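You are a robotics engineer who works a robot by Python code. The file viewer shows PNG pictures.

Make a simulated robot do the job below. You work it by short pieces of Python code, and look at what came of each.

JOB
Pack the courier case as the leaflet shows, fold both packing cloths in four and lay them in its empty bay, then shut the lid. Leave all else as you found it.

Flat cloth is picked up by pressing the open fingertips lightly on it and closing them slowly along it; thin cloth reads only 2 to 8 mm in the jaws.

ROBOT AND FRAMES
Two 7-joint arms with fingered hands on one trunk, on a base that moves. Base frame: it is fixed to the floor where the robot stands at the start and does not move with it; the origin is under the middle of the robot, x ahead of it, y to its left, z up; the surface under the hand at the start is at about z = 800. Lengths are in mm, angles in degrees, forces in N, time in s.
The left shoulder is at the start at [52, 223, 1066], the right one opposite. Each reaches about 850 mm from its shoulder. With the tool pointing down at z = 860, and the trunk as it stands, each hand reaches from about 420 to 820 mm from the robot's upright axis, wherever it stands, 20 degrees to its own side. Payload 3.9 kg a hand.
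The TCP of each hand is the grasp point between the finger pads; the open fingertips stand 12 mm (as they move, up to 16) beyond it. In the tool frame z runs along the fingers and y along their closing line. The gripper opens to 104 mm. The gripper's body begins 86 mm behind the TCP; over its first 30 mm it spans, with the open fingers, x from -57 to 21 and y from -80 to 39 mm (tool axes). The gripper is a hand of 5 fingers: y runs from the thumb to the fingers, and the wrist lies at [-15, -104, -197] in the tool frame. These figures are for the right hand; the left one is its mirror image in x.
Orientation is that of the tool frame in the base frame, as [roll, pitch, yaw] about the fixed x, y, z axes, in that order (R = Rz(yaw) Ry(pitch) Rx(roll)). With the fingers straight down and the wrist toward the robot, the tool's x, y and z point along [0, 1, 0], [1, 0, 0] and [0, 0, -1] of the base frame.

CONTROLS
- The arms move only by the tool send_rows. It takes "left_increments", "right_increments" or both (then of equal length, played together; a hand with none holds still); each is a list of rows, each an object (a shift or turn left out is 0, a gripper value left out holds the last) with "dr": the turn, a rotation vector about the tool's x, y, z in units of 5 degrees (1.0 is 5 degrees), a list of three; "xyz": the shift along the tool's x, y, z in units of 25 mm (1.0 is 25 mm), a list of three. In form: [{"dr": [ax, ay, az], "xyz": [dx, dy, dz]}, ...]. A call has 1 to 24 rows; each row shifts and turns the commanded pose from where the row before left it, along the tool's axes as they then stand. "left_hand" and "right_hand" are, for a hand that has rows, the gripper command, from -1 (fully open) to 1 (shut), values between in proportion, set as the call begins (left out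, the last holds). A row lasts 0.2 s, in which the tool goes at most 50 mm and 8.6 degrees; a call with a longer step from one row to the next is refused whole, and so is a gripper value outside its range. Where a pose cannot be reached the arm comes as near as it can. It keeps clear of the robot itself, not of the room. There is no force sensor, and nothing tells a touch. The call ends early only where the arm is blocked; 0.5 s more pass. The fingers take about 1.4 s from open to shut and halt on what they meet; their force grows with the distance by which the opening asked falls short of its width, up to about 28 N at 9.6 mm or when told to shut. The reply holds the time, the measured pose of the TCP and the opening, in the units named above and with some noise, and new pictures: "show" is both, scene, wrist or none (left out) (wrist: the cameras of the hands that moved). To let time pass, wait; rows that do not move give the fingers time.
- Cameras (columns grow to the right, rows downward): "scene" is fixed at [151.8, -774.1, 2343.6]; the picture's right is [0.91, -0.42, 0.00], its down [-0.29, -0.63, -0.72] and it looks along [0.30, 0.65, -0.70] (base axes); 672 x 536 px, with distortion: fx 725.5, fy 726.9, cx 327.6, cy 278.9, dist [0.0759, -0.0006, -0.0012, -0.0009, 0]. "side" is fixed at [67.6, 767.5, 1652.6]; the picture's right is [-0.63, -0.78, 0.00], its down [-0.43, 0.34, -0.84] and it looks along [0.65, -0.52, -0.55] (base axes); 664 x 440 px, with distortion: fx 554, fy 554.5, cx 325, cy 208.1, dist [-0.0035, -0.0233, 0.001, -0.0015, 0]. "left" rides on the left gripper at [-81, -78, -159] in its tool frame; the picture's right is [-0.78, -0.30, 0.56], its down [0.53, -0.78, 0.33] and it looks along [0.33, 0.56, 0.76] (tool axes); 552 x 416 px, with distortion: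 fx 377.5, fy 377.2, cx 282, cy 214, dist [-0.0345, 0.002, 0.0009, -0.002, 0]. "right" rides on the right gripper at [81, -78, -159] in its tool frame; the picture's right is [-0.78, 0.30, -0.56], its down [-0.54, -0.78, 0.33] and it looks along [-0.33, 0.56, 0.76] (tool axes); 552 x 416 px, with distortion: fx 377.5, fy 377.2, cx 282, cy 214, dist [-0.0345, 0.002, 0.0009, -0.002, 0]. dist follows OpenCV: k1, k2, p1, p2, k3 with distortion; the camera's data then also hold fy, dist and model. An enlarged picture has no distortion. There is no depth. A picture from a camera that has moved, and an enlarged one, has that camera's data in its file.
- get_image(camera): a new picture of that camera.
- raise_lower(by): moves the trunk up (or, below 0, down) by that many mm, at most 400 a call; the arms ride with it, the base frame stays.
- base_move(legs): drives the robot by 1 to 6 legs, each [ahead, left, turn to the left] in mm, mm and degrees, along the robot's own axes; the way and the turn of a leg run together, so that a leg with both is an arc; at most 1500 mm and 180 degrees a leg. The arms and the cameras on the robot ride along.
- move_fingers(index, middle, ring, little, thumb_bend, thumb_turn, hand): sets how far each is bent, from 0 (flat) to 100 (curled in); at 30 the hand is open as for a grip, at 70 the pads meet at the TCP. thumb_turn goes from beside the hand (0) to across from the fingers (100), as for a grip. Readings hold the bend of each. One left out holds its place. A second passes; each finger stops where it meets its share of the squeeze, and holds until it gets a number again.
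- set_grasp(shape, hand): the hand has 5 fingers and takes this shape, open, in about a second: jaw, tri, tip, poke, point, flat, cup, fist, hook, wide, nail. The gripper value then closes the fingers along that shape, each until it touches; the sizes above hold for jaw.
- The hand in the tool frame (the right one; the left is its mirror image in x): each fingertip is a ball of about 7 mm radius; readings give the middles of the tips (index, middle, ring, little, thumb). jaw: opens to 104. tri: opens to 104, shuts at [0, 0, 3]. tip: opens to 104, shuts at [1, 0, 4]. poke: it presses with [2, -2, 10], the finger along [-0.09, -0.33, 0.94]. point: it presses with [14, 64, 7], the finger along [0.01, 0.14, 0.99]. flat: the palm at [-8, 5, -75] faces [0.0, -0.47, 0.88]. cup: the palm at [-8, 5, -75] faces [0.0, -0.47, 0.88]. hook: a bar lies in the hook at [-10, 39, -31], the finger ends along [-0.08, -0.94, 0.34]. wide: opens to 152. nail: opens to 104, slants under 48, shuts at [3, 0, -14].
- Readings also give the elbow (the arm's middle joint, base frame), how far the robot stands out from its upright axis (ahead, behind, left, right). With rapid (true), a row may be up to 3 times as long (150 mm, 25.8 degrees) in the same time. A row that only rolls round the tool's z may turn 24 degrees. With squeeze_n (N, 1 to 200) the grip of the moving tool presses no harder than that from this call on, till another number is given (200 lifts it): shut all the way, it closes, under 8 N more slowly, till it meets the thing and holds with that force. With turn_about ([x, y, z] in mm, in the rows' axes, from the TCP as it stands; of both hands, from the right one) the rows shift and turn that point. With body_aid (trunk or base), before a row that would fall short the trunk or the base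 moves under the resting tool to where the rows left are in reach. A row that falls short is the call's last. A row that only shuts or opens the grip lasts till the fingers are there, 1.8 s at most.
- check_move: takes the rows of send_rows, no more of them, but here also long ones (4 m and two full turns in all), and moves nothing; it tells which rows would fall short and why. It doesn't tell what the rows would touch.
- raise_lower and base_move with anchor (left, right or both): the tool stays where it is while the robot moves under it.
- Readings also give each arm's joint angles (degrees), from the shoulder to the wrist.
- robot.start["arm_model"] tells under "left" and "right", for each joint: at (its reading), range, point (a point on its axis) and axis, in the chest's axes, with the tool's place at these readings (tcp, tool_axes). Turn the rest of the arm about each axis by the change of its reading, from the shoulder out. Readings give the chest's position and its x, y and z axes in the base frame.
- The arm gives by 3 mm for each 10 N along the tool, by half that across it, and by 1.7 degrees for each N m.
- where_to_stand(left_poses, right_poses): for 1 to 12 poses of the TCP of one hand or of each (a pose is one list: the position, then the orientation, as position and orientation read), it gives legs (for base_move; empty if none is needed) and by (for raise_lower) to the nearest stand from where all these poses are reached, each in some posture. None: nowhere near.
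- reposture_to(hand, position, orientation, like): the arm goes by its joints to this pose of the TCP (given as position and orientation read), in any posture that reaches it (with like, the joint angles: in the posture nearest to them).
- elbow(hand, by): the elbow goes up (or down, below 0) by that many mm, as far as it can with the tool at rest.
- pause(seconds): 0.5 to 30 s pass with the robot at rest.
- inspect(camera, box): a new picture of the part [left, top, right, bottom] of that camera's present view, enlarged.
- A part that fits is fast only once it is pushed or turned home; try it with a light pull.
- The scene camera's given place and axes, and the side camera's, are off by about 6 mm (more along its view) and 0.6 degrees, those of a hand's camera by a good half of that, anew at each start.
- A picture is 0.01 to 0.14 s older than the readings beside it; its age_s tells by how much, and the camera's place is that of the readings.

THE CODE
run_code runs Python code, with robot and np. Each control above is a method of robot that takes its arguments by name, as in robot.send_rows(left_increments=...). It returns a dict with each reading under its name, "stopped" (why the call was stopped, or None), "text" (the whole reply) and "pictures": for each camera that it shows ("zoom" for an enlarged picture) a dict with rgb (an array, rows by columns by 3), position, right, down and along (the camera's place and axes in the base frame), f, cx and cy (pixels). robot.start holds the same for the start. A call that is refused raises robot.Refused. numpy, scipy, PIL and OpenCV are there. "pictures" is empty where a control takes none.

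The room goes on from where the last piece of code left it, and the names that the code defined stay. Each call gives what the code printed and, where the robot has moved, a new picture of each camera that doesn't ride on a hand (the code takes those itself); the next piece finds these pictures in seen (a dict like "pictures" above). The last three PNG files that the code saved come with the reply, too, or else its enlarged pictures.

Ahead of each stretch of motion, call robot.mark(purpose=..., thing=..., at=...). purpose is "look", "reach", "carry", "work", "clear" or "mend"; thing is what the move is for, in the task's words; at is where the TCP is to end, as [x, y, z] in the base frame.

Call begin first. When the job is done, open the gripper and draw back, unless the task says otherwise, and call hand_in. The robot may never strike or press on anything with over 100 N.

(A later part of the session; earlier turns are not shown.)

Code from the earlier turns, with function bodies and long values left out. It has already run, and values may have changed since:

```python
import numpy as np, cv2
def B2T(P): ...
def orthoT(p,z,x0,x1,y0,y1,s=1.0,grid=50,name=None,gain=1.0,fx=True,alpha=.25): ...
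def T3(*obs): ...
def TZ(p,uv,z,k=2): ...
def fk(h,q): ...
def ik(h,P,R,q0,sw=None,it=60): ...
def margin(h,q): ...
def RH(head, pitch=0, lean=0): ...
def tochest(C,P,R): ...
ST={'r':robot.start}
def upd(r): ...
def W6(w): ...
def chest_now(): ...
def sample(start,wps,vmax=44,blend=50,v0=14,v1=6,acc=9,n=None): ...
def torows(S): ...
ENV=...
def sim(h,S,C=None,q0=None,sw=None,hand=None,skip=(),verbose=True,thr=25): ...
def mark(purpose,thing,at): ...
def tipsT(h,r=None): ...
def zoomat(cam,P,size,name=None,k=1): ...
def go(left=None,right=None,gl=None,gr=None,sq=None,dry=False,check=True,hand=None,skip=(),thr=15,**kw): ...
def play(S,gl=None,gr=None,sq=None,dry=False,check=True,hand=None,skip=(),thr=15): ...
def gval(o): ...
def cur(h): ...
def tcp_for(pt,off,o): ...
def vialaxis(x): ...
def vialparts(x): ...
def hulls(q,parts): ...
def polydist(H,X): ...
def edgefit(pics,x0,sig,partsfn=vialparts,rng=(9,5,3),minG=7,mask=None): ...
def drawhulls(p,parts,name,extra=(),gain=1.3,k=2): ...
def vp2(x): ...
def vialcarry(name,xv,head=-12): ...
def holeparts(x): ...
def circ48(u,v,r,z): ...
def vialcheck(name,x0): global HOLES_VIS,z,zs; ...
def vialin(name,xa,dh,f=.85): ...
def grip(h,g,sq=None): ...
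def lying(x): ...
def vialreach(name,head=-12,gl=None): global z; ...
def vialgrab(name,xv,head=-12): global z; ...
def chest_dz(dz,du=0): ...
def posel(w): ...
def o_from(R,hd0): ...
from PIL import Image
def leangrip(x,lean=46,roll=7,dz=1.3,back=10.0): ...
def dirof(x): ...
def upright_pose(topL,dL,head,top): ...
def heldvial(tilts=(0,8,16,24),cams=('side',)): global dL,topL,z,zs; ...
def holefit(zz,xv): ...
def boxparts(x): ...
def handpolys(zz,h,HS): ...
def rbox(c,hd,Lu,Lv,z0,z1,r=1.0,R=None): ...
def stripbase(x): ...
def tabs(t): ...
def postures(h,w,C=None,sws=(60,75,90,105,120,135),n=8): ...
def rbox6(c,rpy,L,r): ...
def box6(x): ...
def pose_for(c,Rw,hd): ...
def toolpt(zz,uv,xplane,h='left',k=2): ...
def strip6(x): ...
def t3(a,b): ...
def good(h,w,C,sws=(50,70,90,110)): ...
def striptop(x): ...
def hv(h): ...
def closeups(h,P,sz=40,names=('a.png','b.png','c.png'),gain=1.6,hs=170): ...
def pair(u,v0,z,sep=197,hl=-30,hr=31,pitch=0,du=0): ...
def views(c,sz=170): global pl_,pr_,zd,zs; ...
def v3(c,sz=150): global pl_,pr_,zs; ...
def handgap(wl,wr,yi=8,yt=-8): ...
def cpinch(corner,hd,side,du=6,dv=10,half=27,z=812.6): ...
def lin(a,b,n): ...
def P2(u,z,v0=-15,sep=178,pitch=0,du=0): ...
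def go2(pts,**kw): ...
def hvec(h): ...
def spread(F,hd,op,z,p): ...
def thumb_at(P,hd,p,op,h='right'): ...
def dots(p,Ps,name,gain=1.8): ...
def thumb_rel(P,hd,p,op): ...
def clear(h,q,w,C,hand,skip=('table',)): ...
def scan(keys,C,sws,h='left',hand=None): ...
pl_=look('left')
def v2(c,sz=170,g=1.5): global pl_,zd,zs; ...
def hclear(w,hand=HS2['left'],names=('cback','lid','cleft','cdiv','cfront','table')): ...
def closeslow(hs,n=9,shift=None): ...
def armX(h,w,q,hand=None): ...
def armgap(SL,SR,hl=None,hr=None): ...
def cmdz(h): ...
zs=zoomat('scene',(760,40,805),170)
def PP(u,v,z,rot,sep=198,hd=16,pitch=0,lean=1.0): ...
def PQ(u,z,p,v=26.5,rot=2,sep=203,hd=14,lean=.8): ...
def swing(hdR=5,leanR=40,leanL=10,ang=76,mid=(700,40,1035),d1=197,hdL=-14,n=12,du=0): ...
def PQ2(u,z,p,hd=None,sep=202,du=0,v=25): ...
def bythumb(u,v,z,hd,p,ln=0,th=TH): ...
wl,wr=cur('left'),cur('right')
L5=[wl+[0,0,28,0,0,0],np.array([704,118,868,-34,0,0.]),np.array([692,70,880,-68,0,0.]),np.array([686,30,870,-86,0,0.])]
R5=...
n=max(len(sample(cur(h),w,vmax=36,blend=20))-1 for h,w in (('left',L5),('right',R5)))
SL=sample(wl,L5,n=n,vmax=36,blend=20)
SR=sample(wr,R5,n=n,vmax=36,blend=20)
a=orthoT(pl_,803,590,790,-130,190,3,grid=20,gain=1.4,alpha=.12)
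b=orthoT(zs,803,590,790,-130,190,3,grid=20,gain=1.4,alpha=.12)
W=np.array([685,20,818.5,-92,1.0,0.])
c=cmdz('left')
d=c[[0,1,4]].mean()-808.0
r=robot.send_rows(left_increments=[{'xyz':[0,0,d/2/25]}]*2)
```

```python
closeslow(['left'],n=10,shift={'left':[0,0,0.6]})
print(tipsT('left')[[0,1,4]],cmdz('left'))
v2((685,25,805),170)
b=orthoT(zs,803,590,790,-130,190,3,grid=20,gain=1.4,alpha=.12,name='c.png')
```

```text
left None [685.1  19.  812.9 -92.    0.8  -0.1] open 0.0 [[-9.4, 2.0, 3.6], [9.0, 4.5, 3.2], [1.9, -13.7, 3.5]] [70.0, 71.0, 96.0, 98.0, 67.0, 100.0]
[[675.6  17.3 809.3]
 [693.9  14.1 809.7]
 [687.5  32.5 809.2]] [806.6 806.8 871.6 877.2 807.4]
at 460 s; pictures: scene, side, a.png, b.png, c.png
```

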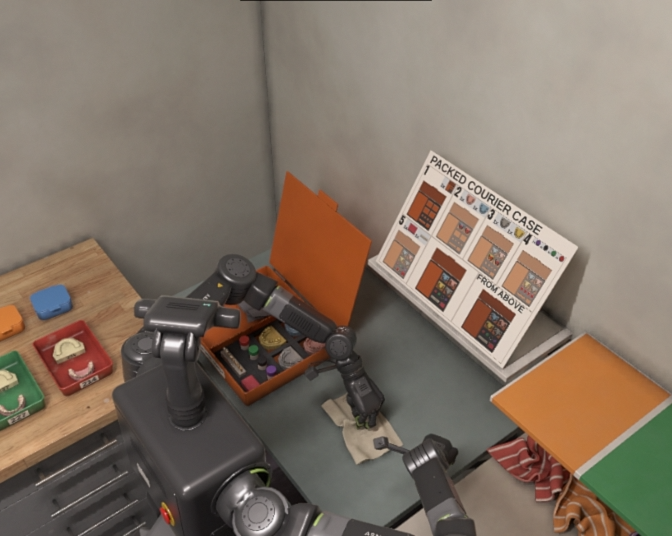

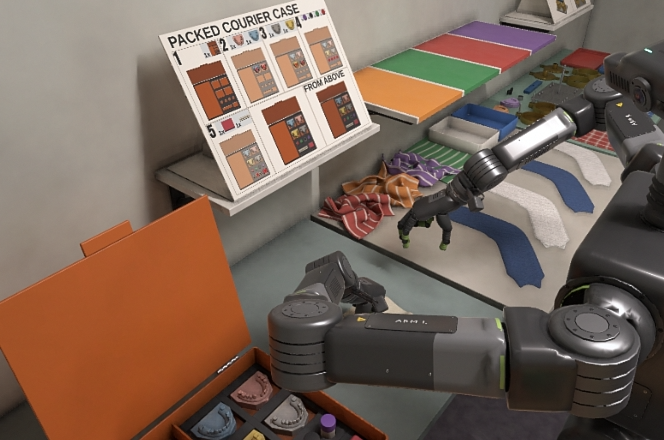

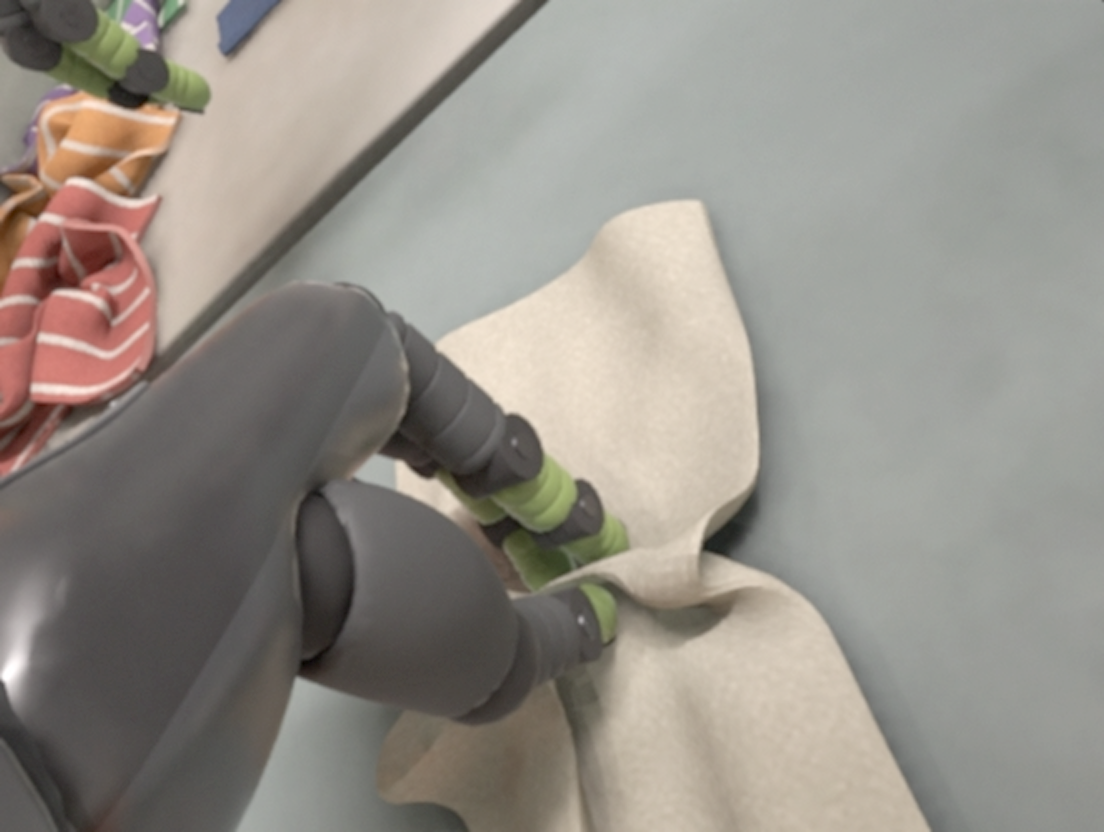

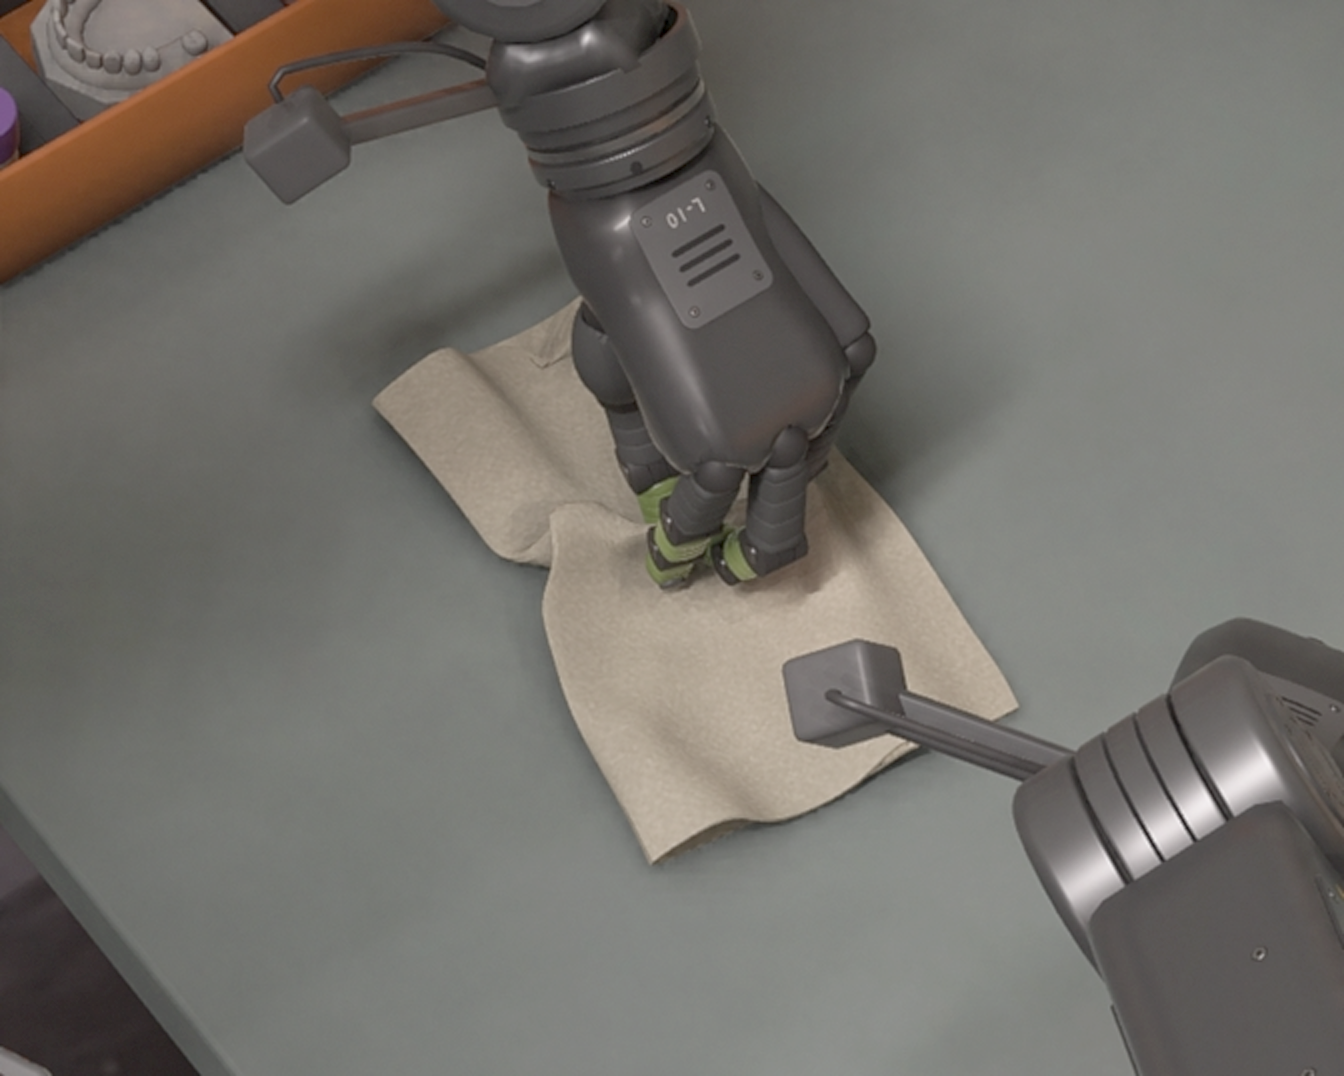

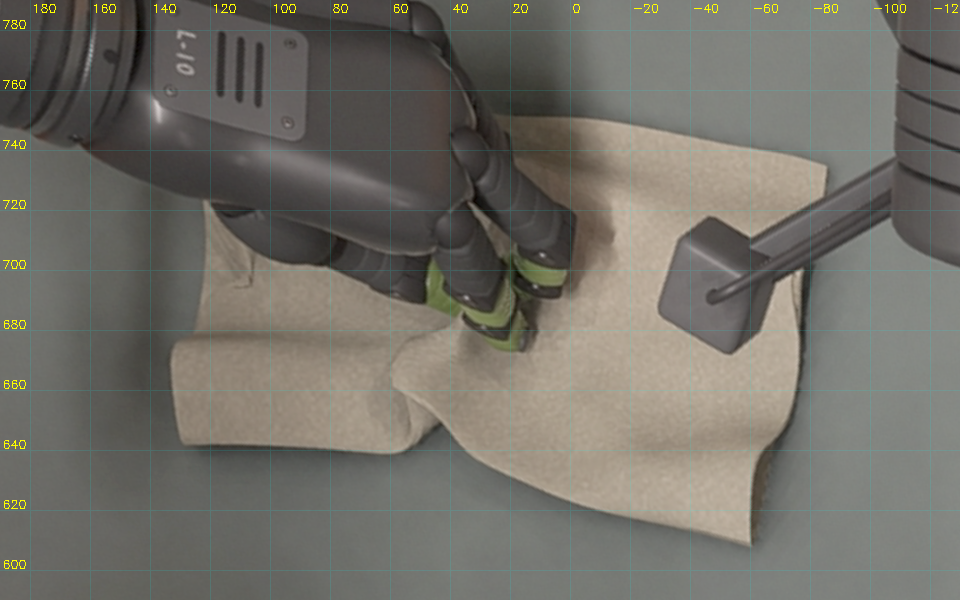

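```python
w=cur('left')
mark('work','beige packing cloth: second fold, lift by the middle',np.array([688,24,988]))
go(left=[w+[0,2,60,0,0,0],np.array([688,24,990,-90,0,0.])],vmax=16,v0=5,v1=6,acc=2.0)
v2((690,25,915),190)
```

```text
t=463.2 rows=15 stopped=None
 left: [687.9  24.  986.9 -89.9   0.2   0. ] err [-0.1 -0.  -3.1  0.1  0.2  0. ] open 0.0 q [ 103   34 -102   98  119  -51  -37] sw 101 elbow [ 540.5  384.7 1220. ]
at 464 s; pictures: scene, side, a.png, b.png, c.png
```

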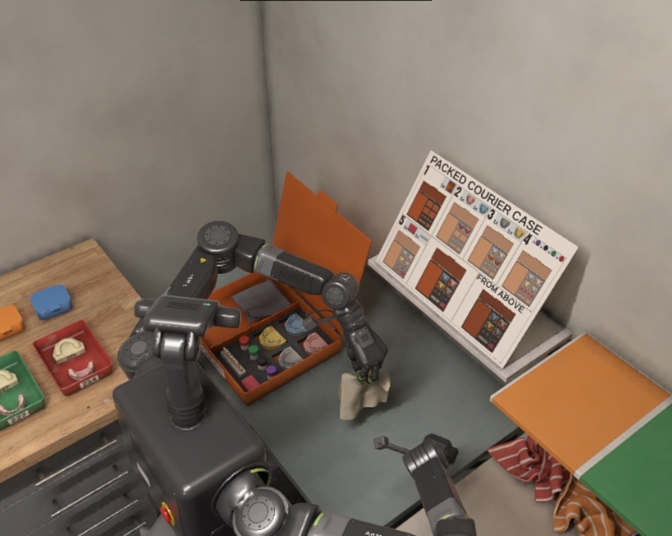

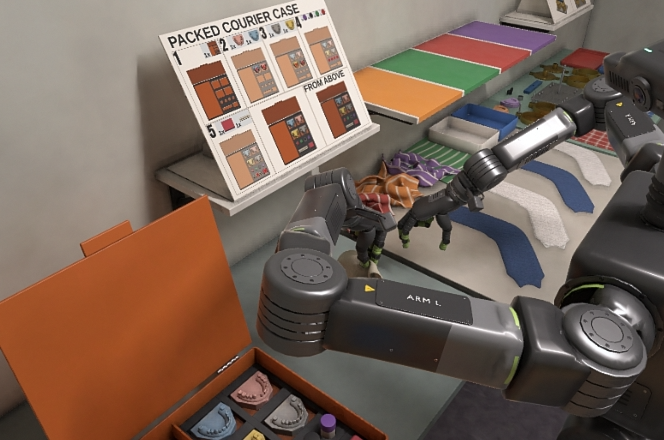

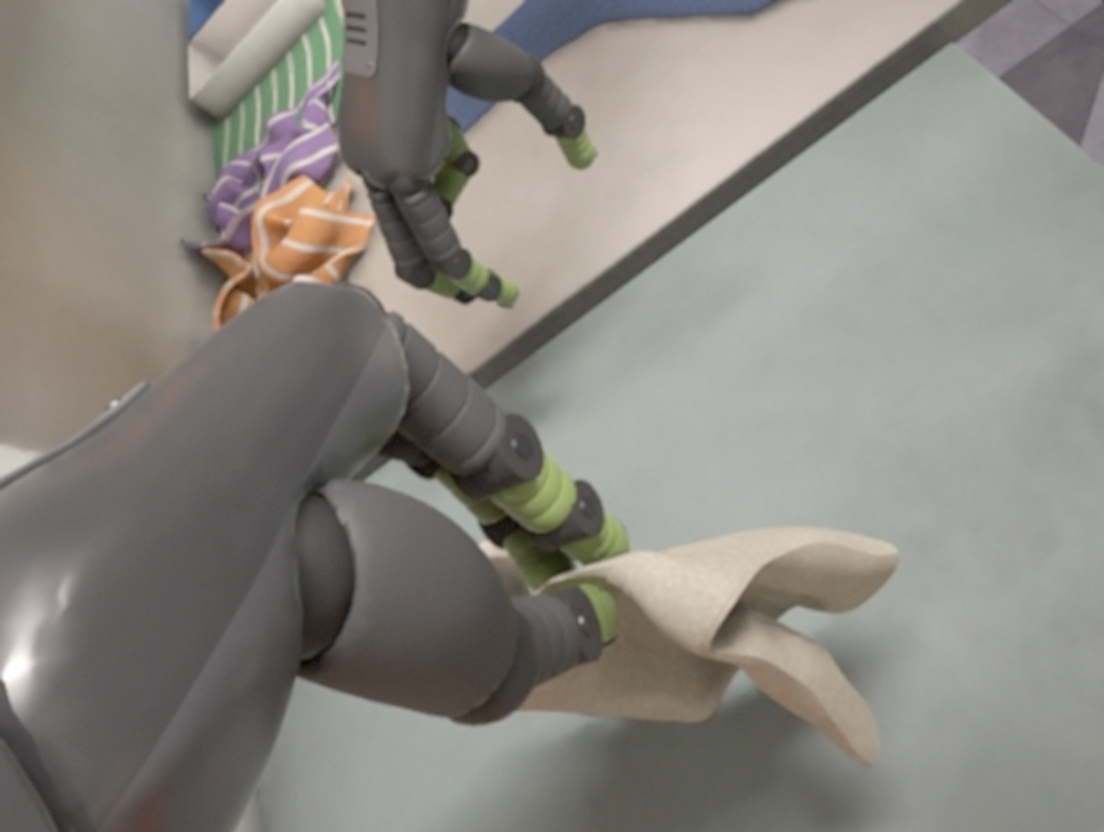

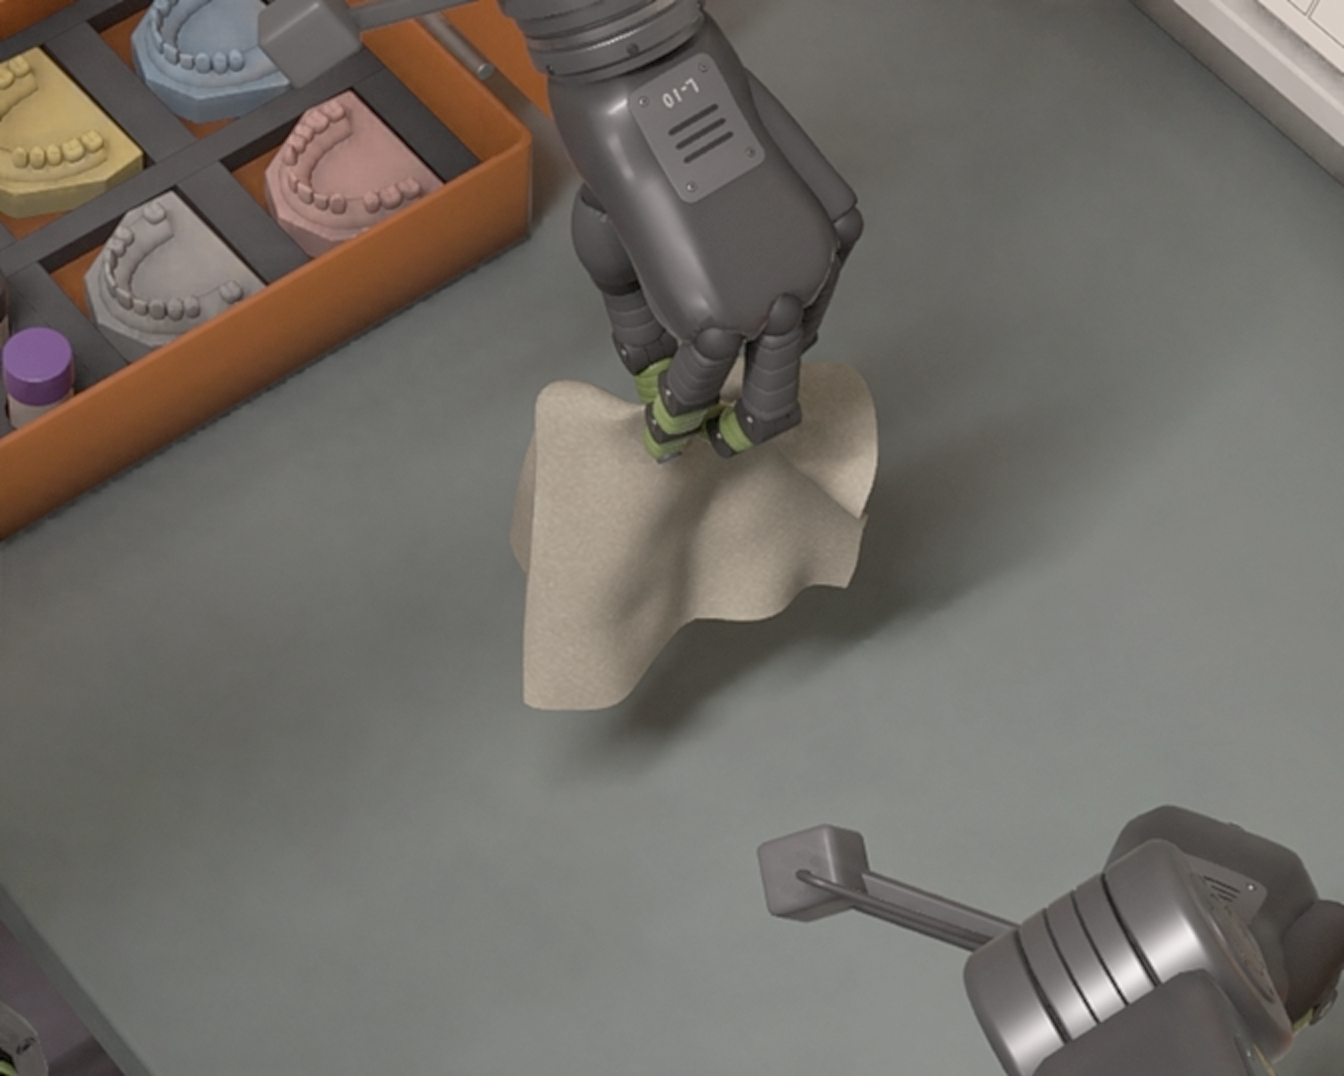

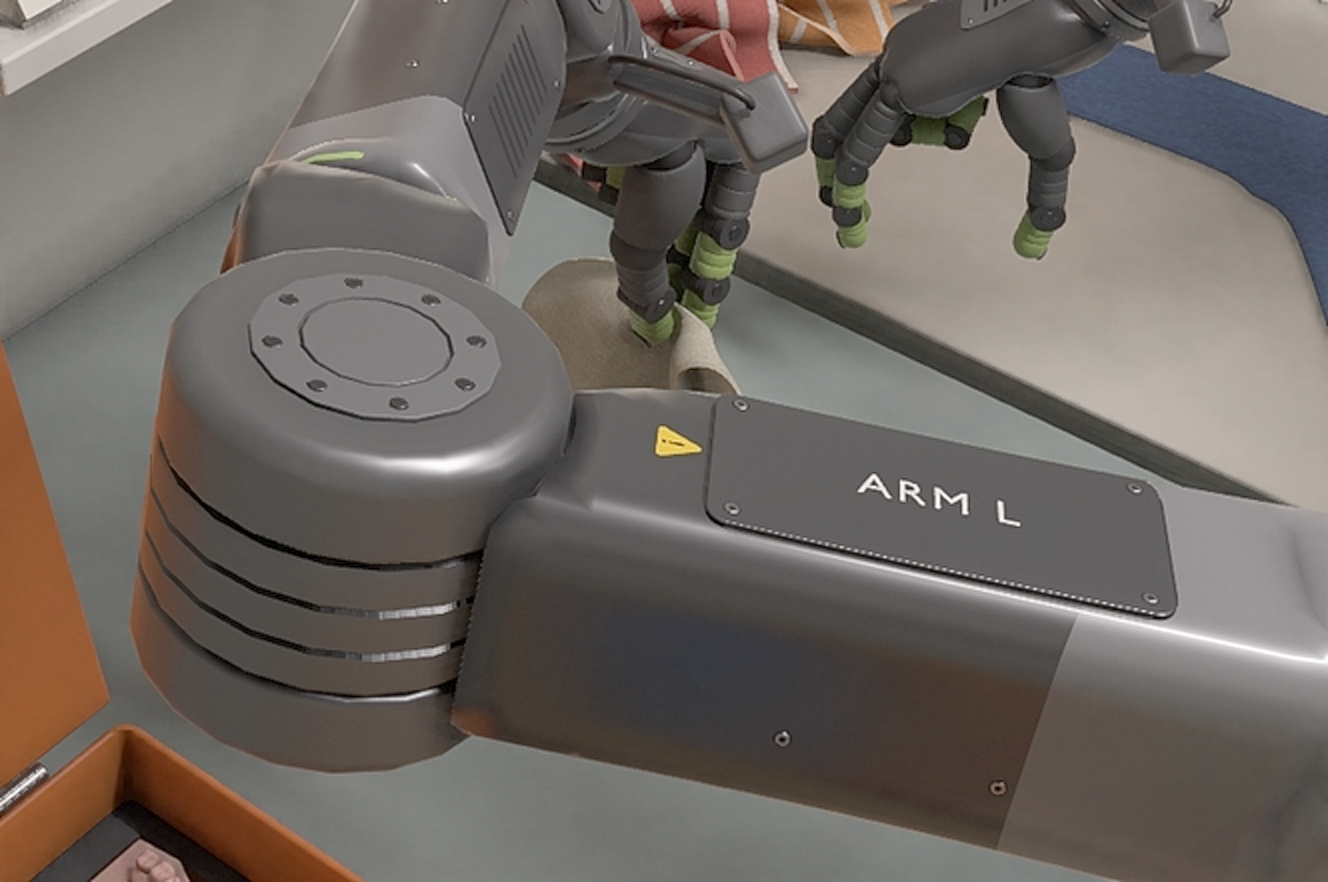

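```python
print(list(ENV.keys()) if isinstance(ENV,dict) else ENV)
m=robot.start['arm_model']['left']; print([j['range'] for j in m['joints']] if 'joints' in m else m)
A=lambda *x: np.array(list(x)+[0]*(6-len(x)),float)
C=[A(690,70,1003,-62),A(660,220,1005,-28),A(560,400,1003,0),A(470,505,1000,14,-6),A(462,524,955,16,-8)]
D=[A(520,524,925,10,-8),A(565,524,886,5,-7),A(595,524,852,1,-3),A(608,524,831,-1,0)]
go(left=C+D,dry=True,skip=('beige_cloth',),vmax=40)
```

```text
['table', 'beige', 'wall', 'wallL', 'shelf', 'leaflet', 'cshelf', 'bench', 'trays', 'lid', 'tab', 'cfront', 'cback', 'cright', 'cleft', 'cdiv', 'foam', 'vpurple2', 'vgreen2', 'vred2', 'castpink', 'castblue', 'castgrey', 'castyellow', 'vblack2', 'redbox', 'strip2', 'beige_cloth']
{'at': [82.12, 87.3, -9.93, 117.12, 100.82, -114.73, 30.56], 'range': [[-66.0, 170.0], [-23.0, 147.0], [-147.0, 147.0], [2.0, 144.0], [-164.0, 164.0], [-115.0, 115.0], [-172.0, 172.0]], 'point': [[39.3, 151.2, 0.9], [39.2, 220.7, 1.0], [43.8, 318.8, 0.6], [60.5, 547.7, 18.7], [88.3, 520.5, 109.5], [139.8, 425.0, 284.2], [179.0, 425.1, 245.6]], 'axis': [[0.0003, -1.0, -0.0022], [0.1365, -0.0021, 0.9906], [-0.0463, -0.9989, 0.0042], [0.9512, -0.0454, -0.3052], [-0.2504, 0.4644, -0.8495], [-0.3557, -0.8602, -0.3654], [-0.7132, -0.0029, 0.701]], 'slides': [False, False, False, False, False, False, False], 'tcp': [272.3, 410.7, 104.5], 'tool_axes': [[-0.0009, 1.0, 0.0033], [0.989, 0.0004, 0.1477], [0.1477, 0.0034, -0.989]]}
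left n=26 margin(-168, 'j3', 26) fails[] q_end [ 294   79 -315  101   78  -31    4] {}
every row is in reach
left fingertips at the last pose, as now bent (base frame): [[493.0, 632.0, 828.0], [493.0, 650.0, 828.0], [482.0, 664.0, 897.0], [478.0, 675.0, 902.0], [477.0, 641.0, 829.0]]
at 464 s; pictures: scene, side
```

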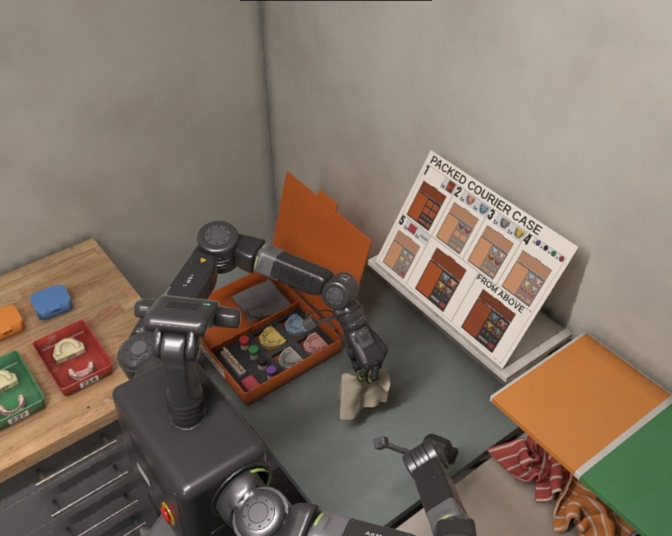

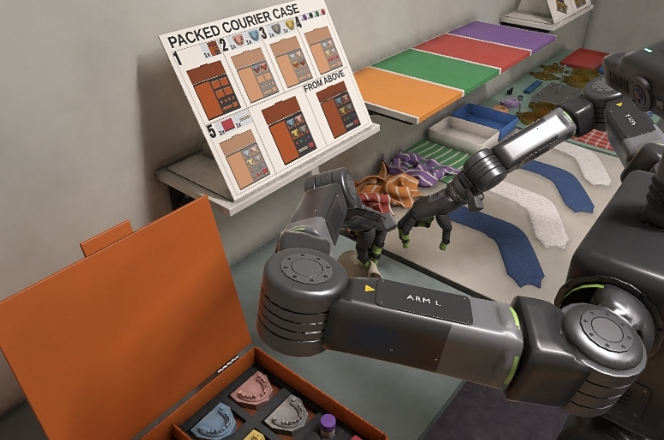

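```python
Cn=chest_now()
print({k:(np.round(v[0]),np.round(v[2]) if len(v)>2 else None) if not isinstance(v,dict) else v for k,v in ENV.items() if k in('wallL','bench','trays')})
for w in C[2:]+D:
    P,R=W6(w); out=[]
    for sw in (30,50,70,85,100):
        best=None
        for q0 in ([80,60,-70,100,70,-50,10.],[60,80,-40,120,60,-80,10.],[120,70,-120,120,70,-60,10.]):
            q,e=ik('left',*tochest(Cn,P,R),np.array(q0),sw)
            if e<5e-3 and (best is None or margin('left',q).min()>margin('left',best).min()): best=q
        if best is None: out.append(f'{sw}:fail'); continue
        pts=fk('left',best)[2]@Cn[1].T+Cn[0]; m=margin('left',best)
        out.append(f"{sw}: m{m.min():.0f}j{m.argmin()+1} q123={np.round(best[:3]).astype(int)} E={np.round(pts[3]).astype(int)}")
    print(w[:5]); print('   '+'\n   '.join(out))
```

```text
{'wallL': (array([ 150.,  811., 1250.]), array([1050.,   89., 1250.])), 'bench': (array([-242.,  538.,  890.]), array([658., 184.,  22.])), 'trays': (array([-315.,  554.,  936.]), array([585., 168.,  24.]))}
[ 560.  400. 1003.    0.    0.]
   30: m4j6 q123=[ 4 45 39] E=[287 453 951]
   50: m9j4 q123=[-15  58  45] E=[ 230  499 1016]
   70: m9j4 q123=[-47  69  65] E=[ 191  525 1102]
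   85: m9j4 q123=[ 94 109 -85] E=[ 176  529 1174]
   100: m9j4 q123=[ 58 113 -59] E=[ 175  520 1247]
[ 470.  505. 1000.   14.   -6.]
   30: m1j6 q123=[-14  45  66] E=[210 459 963]
   50: m16j4 q123=[-38  51  75] E=[ 143  480 1027]
   70: m16j4 q123=[113 126 -93] E=[  99  489 1110]
   85: m16j4 q123=[ 91 127 -83] E=[  84  487 1180]
   100: m16j4 q123=[ 71 129 -74] E=[  86  478 1250]
[462. 524. 955.  16.  -8.]
   30: m4j6 q123=[-15  39  65] E=[198 435 941]
   50: m19j4 q123=[-37  46  69] E=[ 134  462 1004]
   70: m18j2 q123=[ 119  129 -103] E=[  94  480 1086]
   85: m19j4 q123=[ 98 127 -94] E=[  83  486 1155]
   100: m19j4 q123=[ 77 127 -85] E=[  90  486 1225]
[520. 524. 925.  10.  -8.]
   30: m10j6 q123=[-8 40 52] E=[234 436 935]
   50: m25j6 q123=[-26  50  54] E=[179 474 994]
   70: m26j2 q123=[ 130  121 -118] E=[ 147  502 1073]
   85: m26j4 q123=[ 106  116 -106] E=[ 140  515 1139]
   100: m26j4 q123=[ 78 115 -89] E=[ 148  518 1206]
[565. 524. 886.   5.  -7.]
   30: m17j6 q123=[-3 38 43] E=[255 428 926]
   50: m31j6 q123=[-18  50  41] E=[209 474 982]
   70: m29j1 q123=[-37  62  45] E=[ 185  509 1056]
   85: m22j3 q123=[ 121  110 -125] E=[ 182  526 1117]
   100: m34j4 q123=[  85  106 -100] E=[ 194  534 1180]
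[595. 524. 852.   1.  -3.]
   30: m27j6 q123=[-2 36 39] E=[259 417 917]
   50: m40j4 q123=[-15  48  34] E=[219 466 970]
   70: m37j1 q123=[-29  61  33] E=[ 200  505 1039]
   85: m21j1 q123=[-45  70  39] E=[ 201  526 1097]
   100: m27j3 q123=[ 103  102 -120] E=[ 215  537 1156]
[608. 524. 831.  -1.   0.]
   30: m33j6 q123=[-3 35 38] E=[257 410 911]
   50: m43j4 q123=[-14  47  32] E=[220 459 961]
   70: m40j1 q123=[-26  60  29] E=[ 203  501 1028]
   85: m27j1 q123=[-39  69  30] E=[ 206  523 1084]
   100: m10j3 q123=[ 117  102 -137] E=[ 222  537 1140]
at 464 s; pictures: none, as the robot has not moved
```

```python
C=[A(688,70,1004,-62),A(655,220,1008,-28),A(565,400,1008,0),A(475,508,1004,12,-6),A(462,524,975,14,-8)]
S=sample(cur('left'),C,vmax=40,v0=10,v1=8,acc=5); print(len(S)-1)
rows=torows(S)
t=robot.check_move(left_increments=rows[:24])['text']; print(t[:900])
sim('left',S,sw=104,skip=('beige_cloth','beige'),thr=30)
k=int(np.argmin(np.abs(S[:,1]-390))); print(k,S[k])
```

```text
23
every row is in reach
left fingertips at the last pose, as now bent (base frame): [[351.0, 603.0, 971.0], [346.0, 619.0, 971.0], [341.0, 634.0, 1041.0], [335.0, 645.0, 1046.0], [334.0, 607.0, 974.0]]
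left n=23 margin(-111, 'j3', 23) fails[] q_end [ 248   51 -258  124   92  -48   13] {}
16 [ 561.7  399.7 1007.6   -0.5   -0.6    0. ]
at 464 s; pictures: scene, side
```

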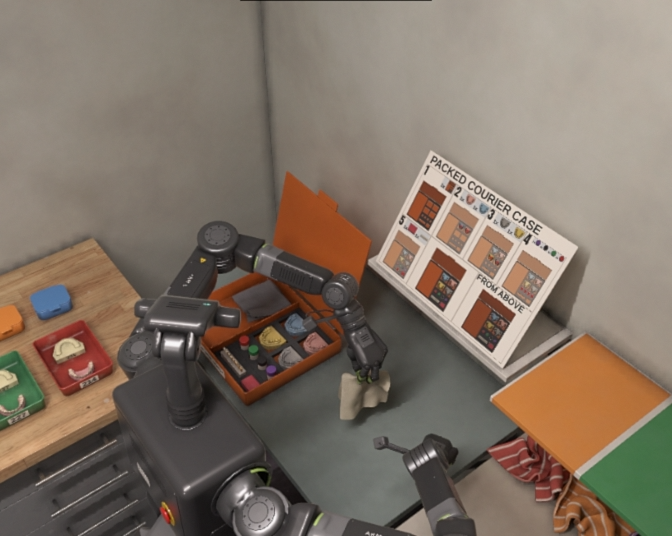

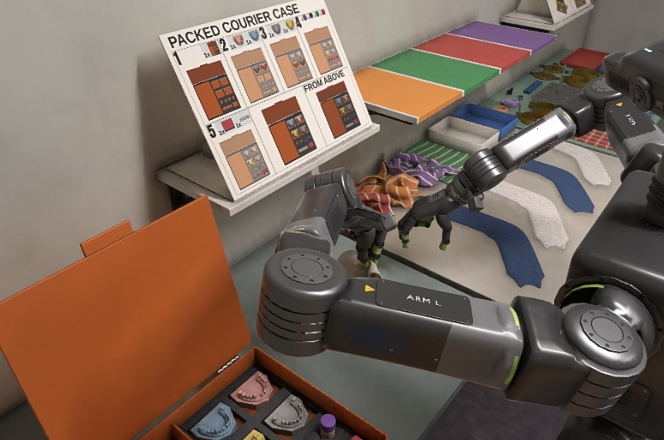

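```python
C=[A(688,70,1004,-62),A(668,220,1008,-28),A(605,410,1008,0),A(515,512,1006,10,-5),A(463,524,992,14,-8)]
S=sample(cur('left'),C,vmax=40,v0=10,v1=8,acc=5); print(len(S)-1)
print(robot.check_move(left_increments=torows(S)[:24])['text'][:100])
k=int(np.argmin(np.abs(S[:,1]-440)))
mark('carry','beige packing cloth: into the near half of the bay',A(608,524,831))
play({'left':S[:k+1]})
E=B2T(ST['r']['left_elbow'])
if E[2]>1120: play({'left':S[k:]})
v2((500,524,900),170)
```

```text
23
every row is in reach
left fingertips at the last pose, as now bent (base frame): [[352.0, 603.0, 98
t=467.6 rows=17 stopped=None
 left: [ 573.3  451.4 1007.9    3.5   -1.8    0.1] err [ 3.3  1.7  0.7 -0.4  0.1  0.1] open 0.0 q [ 134  110 -114  126   76  -78   21] sw 69 elbow [ 199.5  530.7 1102.4]
at 468 s; pictures: scene, side, a.png, b.png, c.png
```

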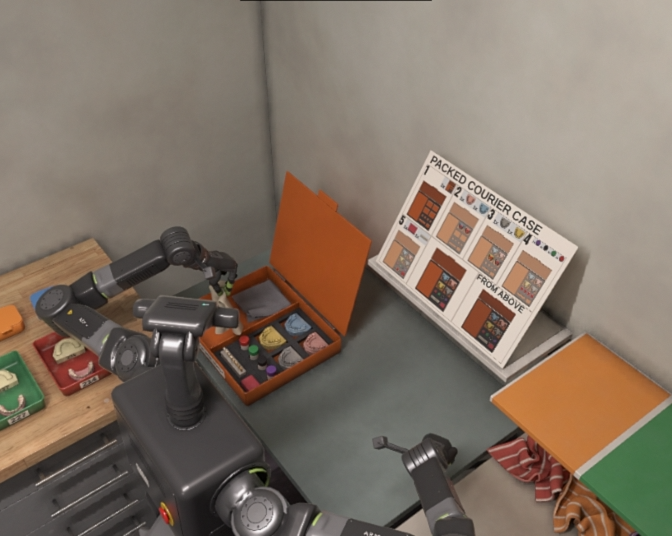

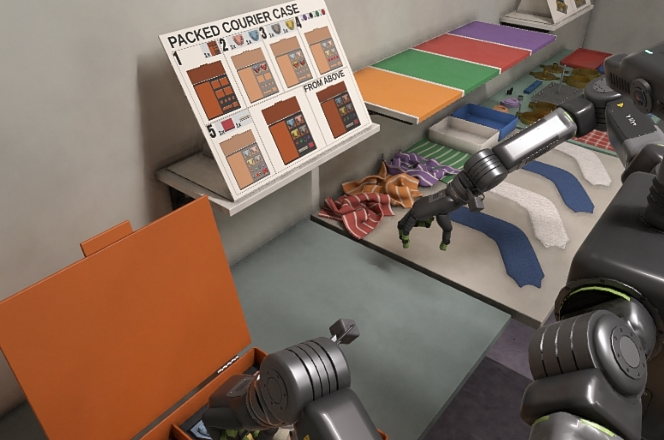

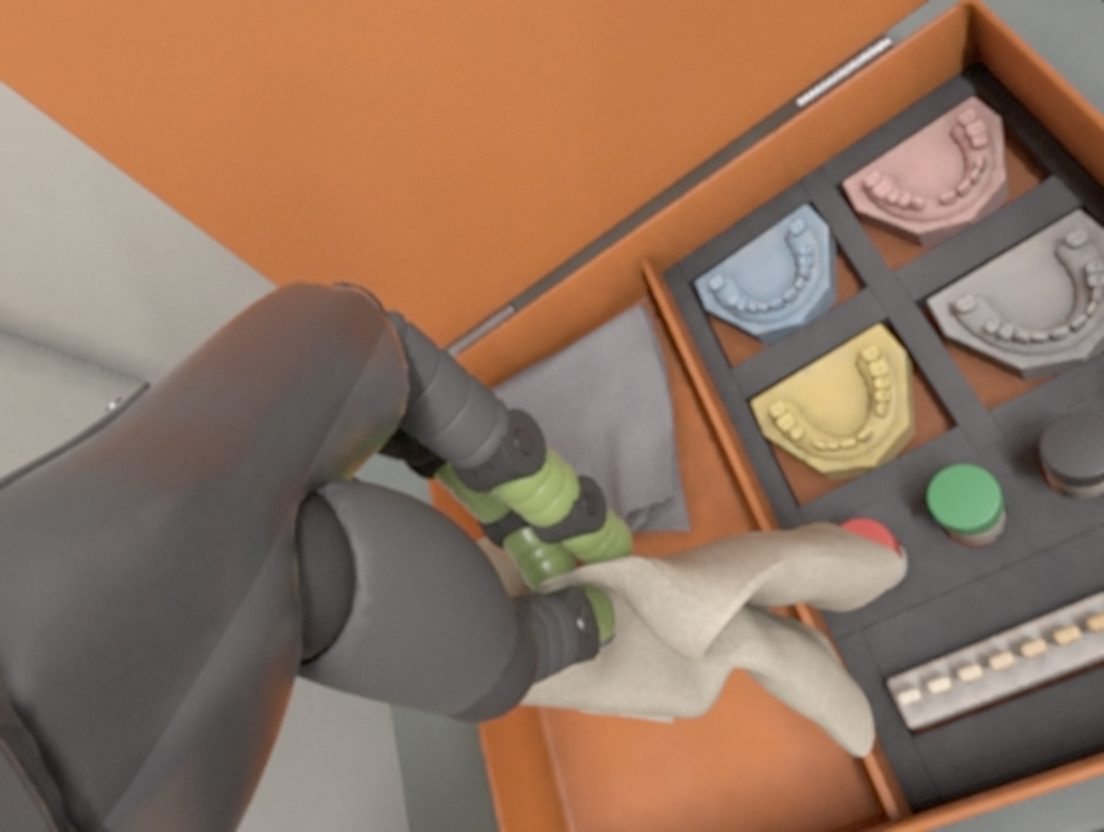

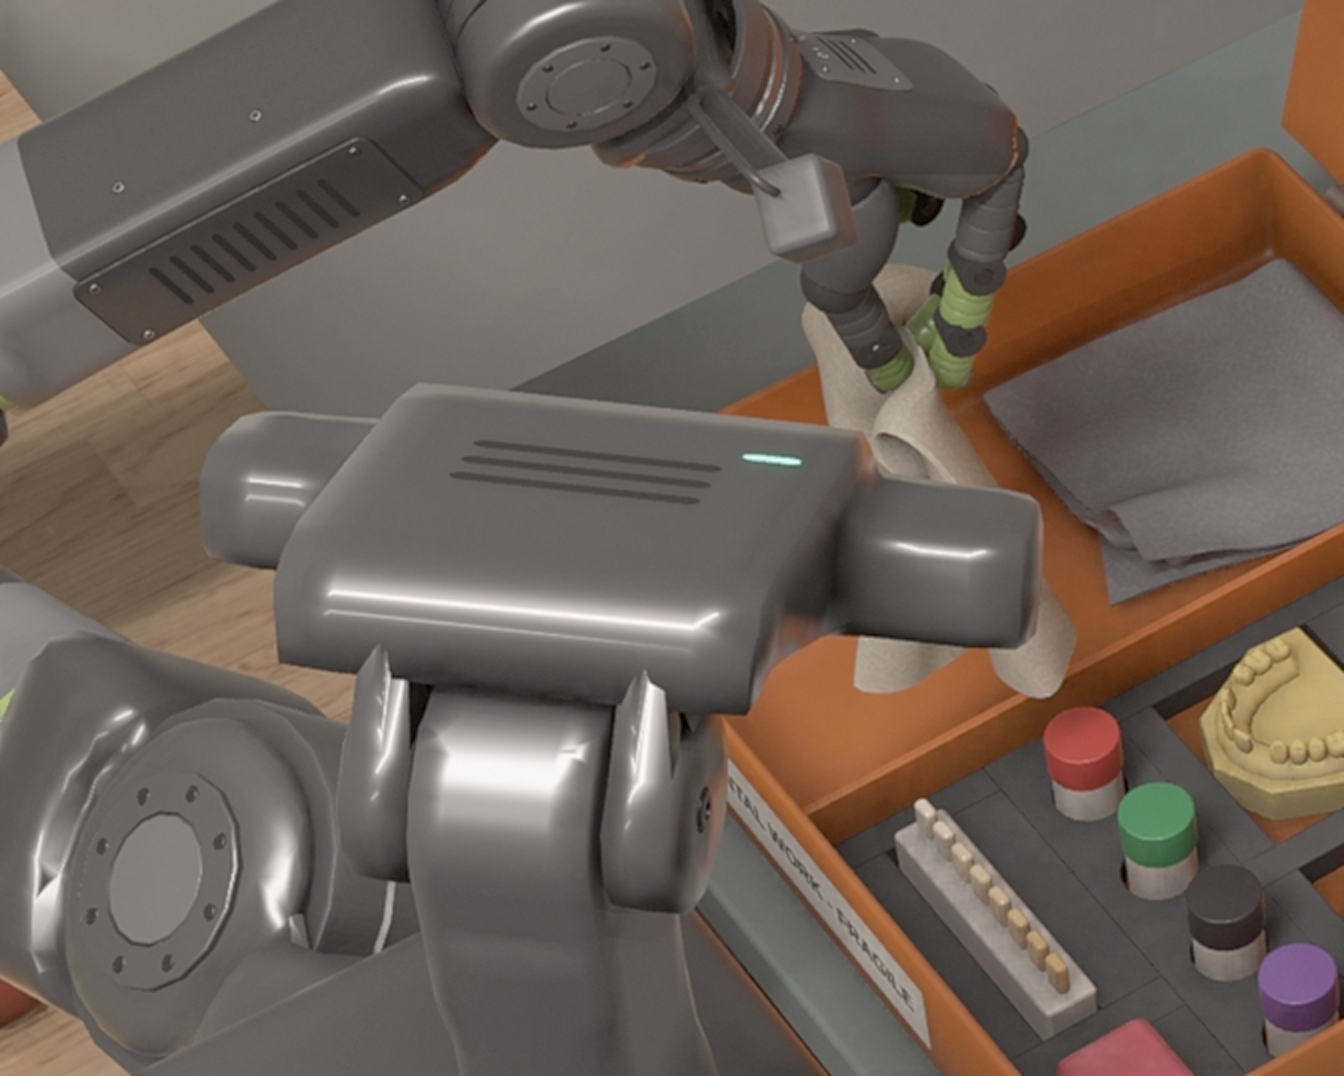

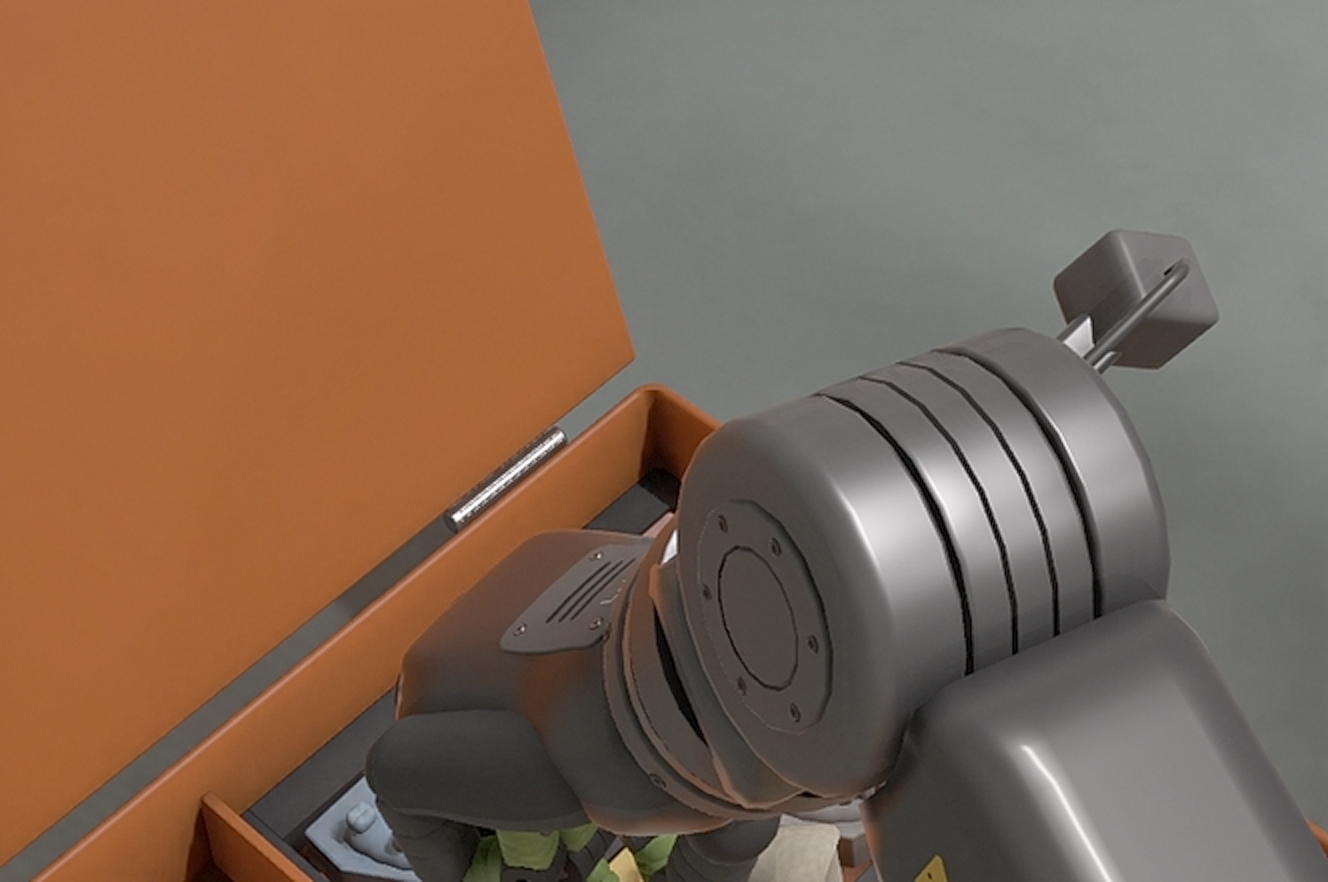

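```python
w=cur('left'); Rw=RH(*w[3:])
for nm,a,b in (('A',(897,562),(1048,694)),('B',(868,752),(858,688)),('crest nose end',(706,655),(876,434))):
    P=T3((pl_,a,2),(zs,b,2)); P=np.array(P[0] if isinstance(P,tuple) else P); print(nm,P,'tool',Rw.T@(P-w[:3]))
z0=zoomat('scene',(690,25,915),190)
for nm,uv,vv in (('nose bottom',(526,702),-5),('hem bottom',(848,587),5),('hem mid',(866,518),5),('hem top',(862,372),20),('nose top',(545,388),35)):
    a=np.array(TZ(z0,uv,850)).ravel(); b=np.array(TZ(z0,uv,1000)).ravel(); t=(vv-a[1])/(b[1]-a[1]); print(nm,a+t*(b-a))
Image.fromarray(np.zeros((8,8,3),np.uint8)).save('a.png')
```

```text
A [568.3 392.3 893.8] tool [-59.1  -5.3 113.9]
B [516.3 426.5 901.8] tool [-21.8 -55.3 107.6]
crest nose end [ 538.2  425.6 1010.6] tool [-23.6 -36.8  -1.8]
nose bottom [601.1  -5.  934.6]
hem bottom [752.5   5.  863. ]
hem mid [758.3   5.  898.1]
hem top [765.   20.  958.8]
nose top [ 638.7   35.  1030.5]
at 469 s; pictures: a.png
```

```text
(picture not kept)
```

```python
r=robot.elbow(hand='left',by=80); upd(r); print(r['stopped'],B2T(r['left_elbow']),np.round(r['left_joint angles']),cur('left'))
C=[A(500,492,1002,17,-5),A(460,506,985,25,-7),A(458,508,945,25,-8)]
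S=sample(cur('left'),C,vmax=30,v0=10,v1=6,acc=4,blend=30); print(len(S)-1)
t=robot.check_move(left_increments=torows(S))['text']; print(t[:100])
if 'every row is in reach' in t and B2T(r['left_elbow'])[2]>1140: play({'left':S})
v2((480,510,880),170)
```

```text
None [ 179.6  531.  1185.1] [ 86. 108. -77. 126.  81. -62.  25.] [ 573.4  451.3 1008.3    3.5   -1.8    0.2]
10
every row is in reach
left fingertips at the last pose, as now bent (base frame): [[349.0, 583.0, 94
t=474.4 rows=10 stopped=None
 left: [457.2 506.4 945.8  25.2  -8.   -0.3] err [-0.8 -1.6  0.8  0.2  0.  -0.3] open 0.0 q [ 85 127 -90 131  73 -58  35] sw 95 elbow [  81.5  488.4 1195.6]
at 475 s; pictures: scene, side, a.png, b.png, c.png
```

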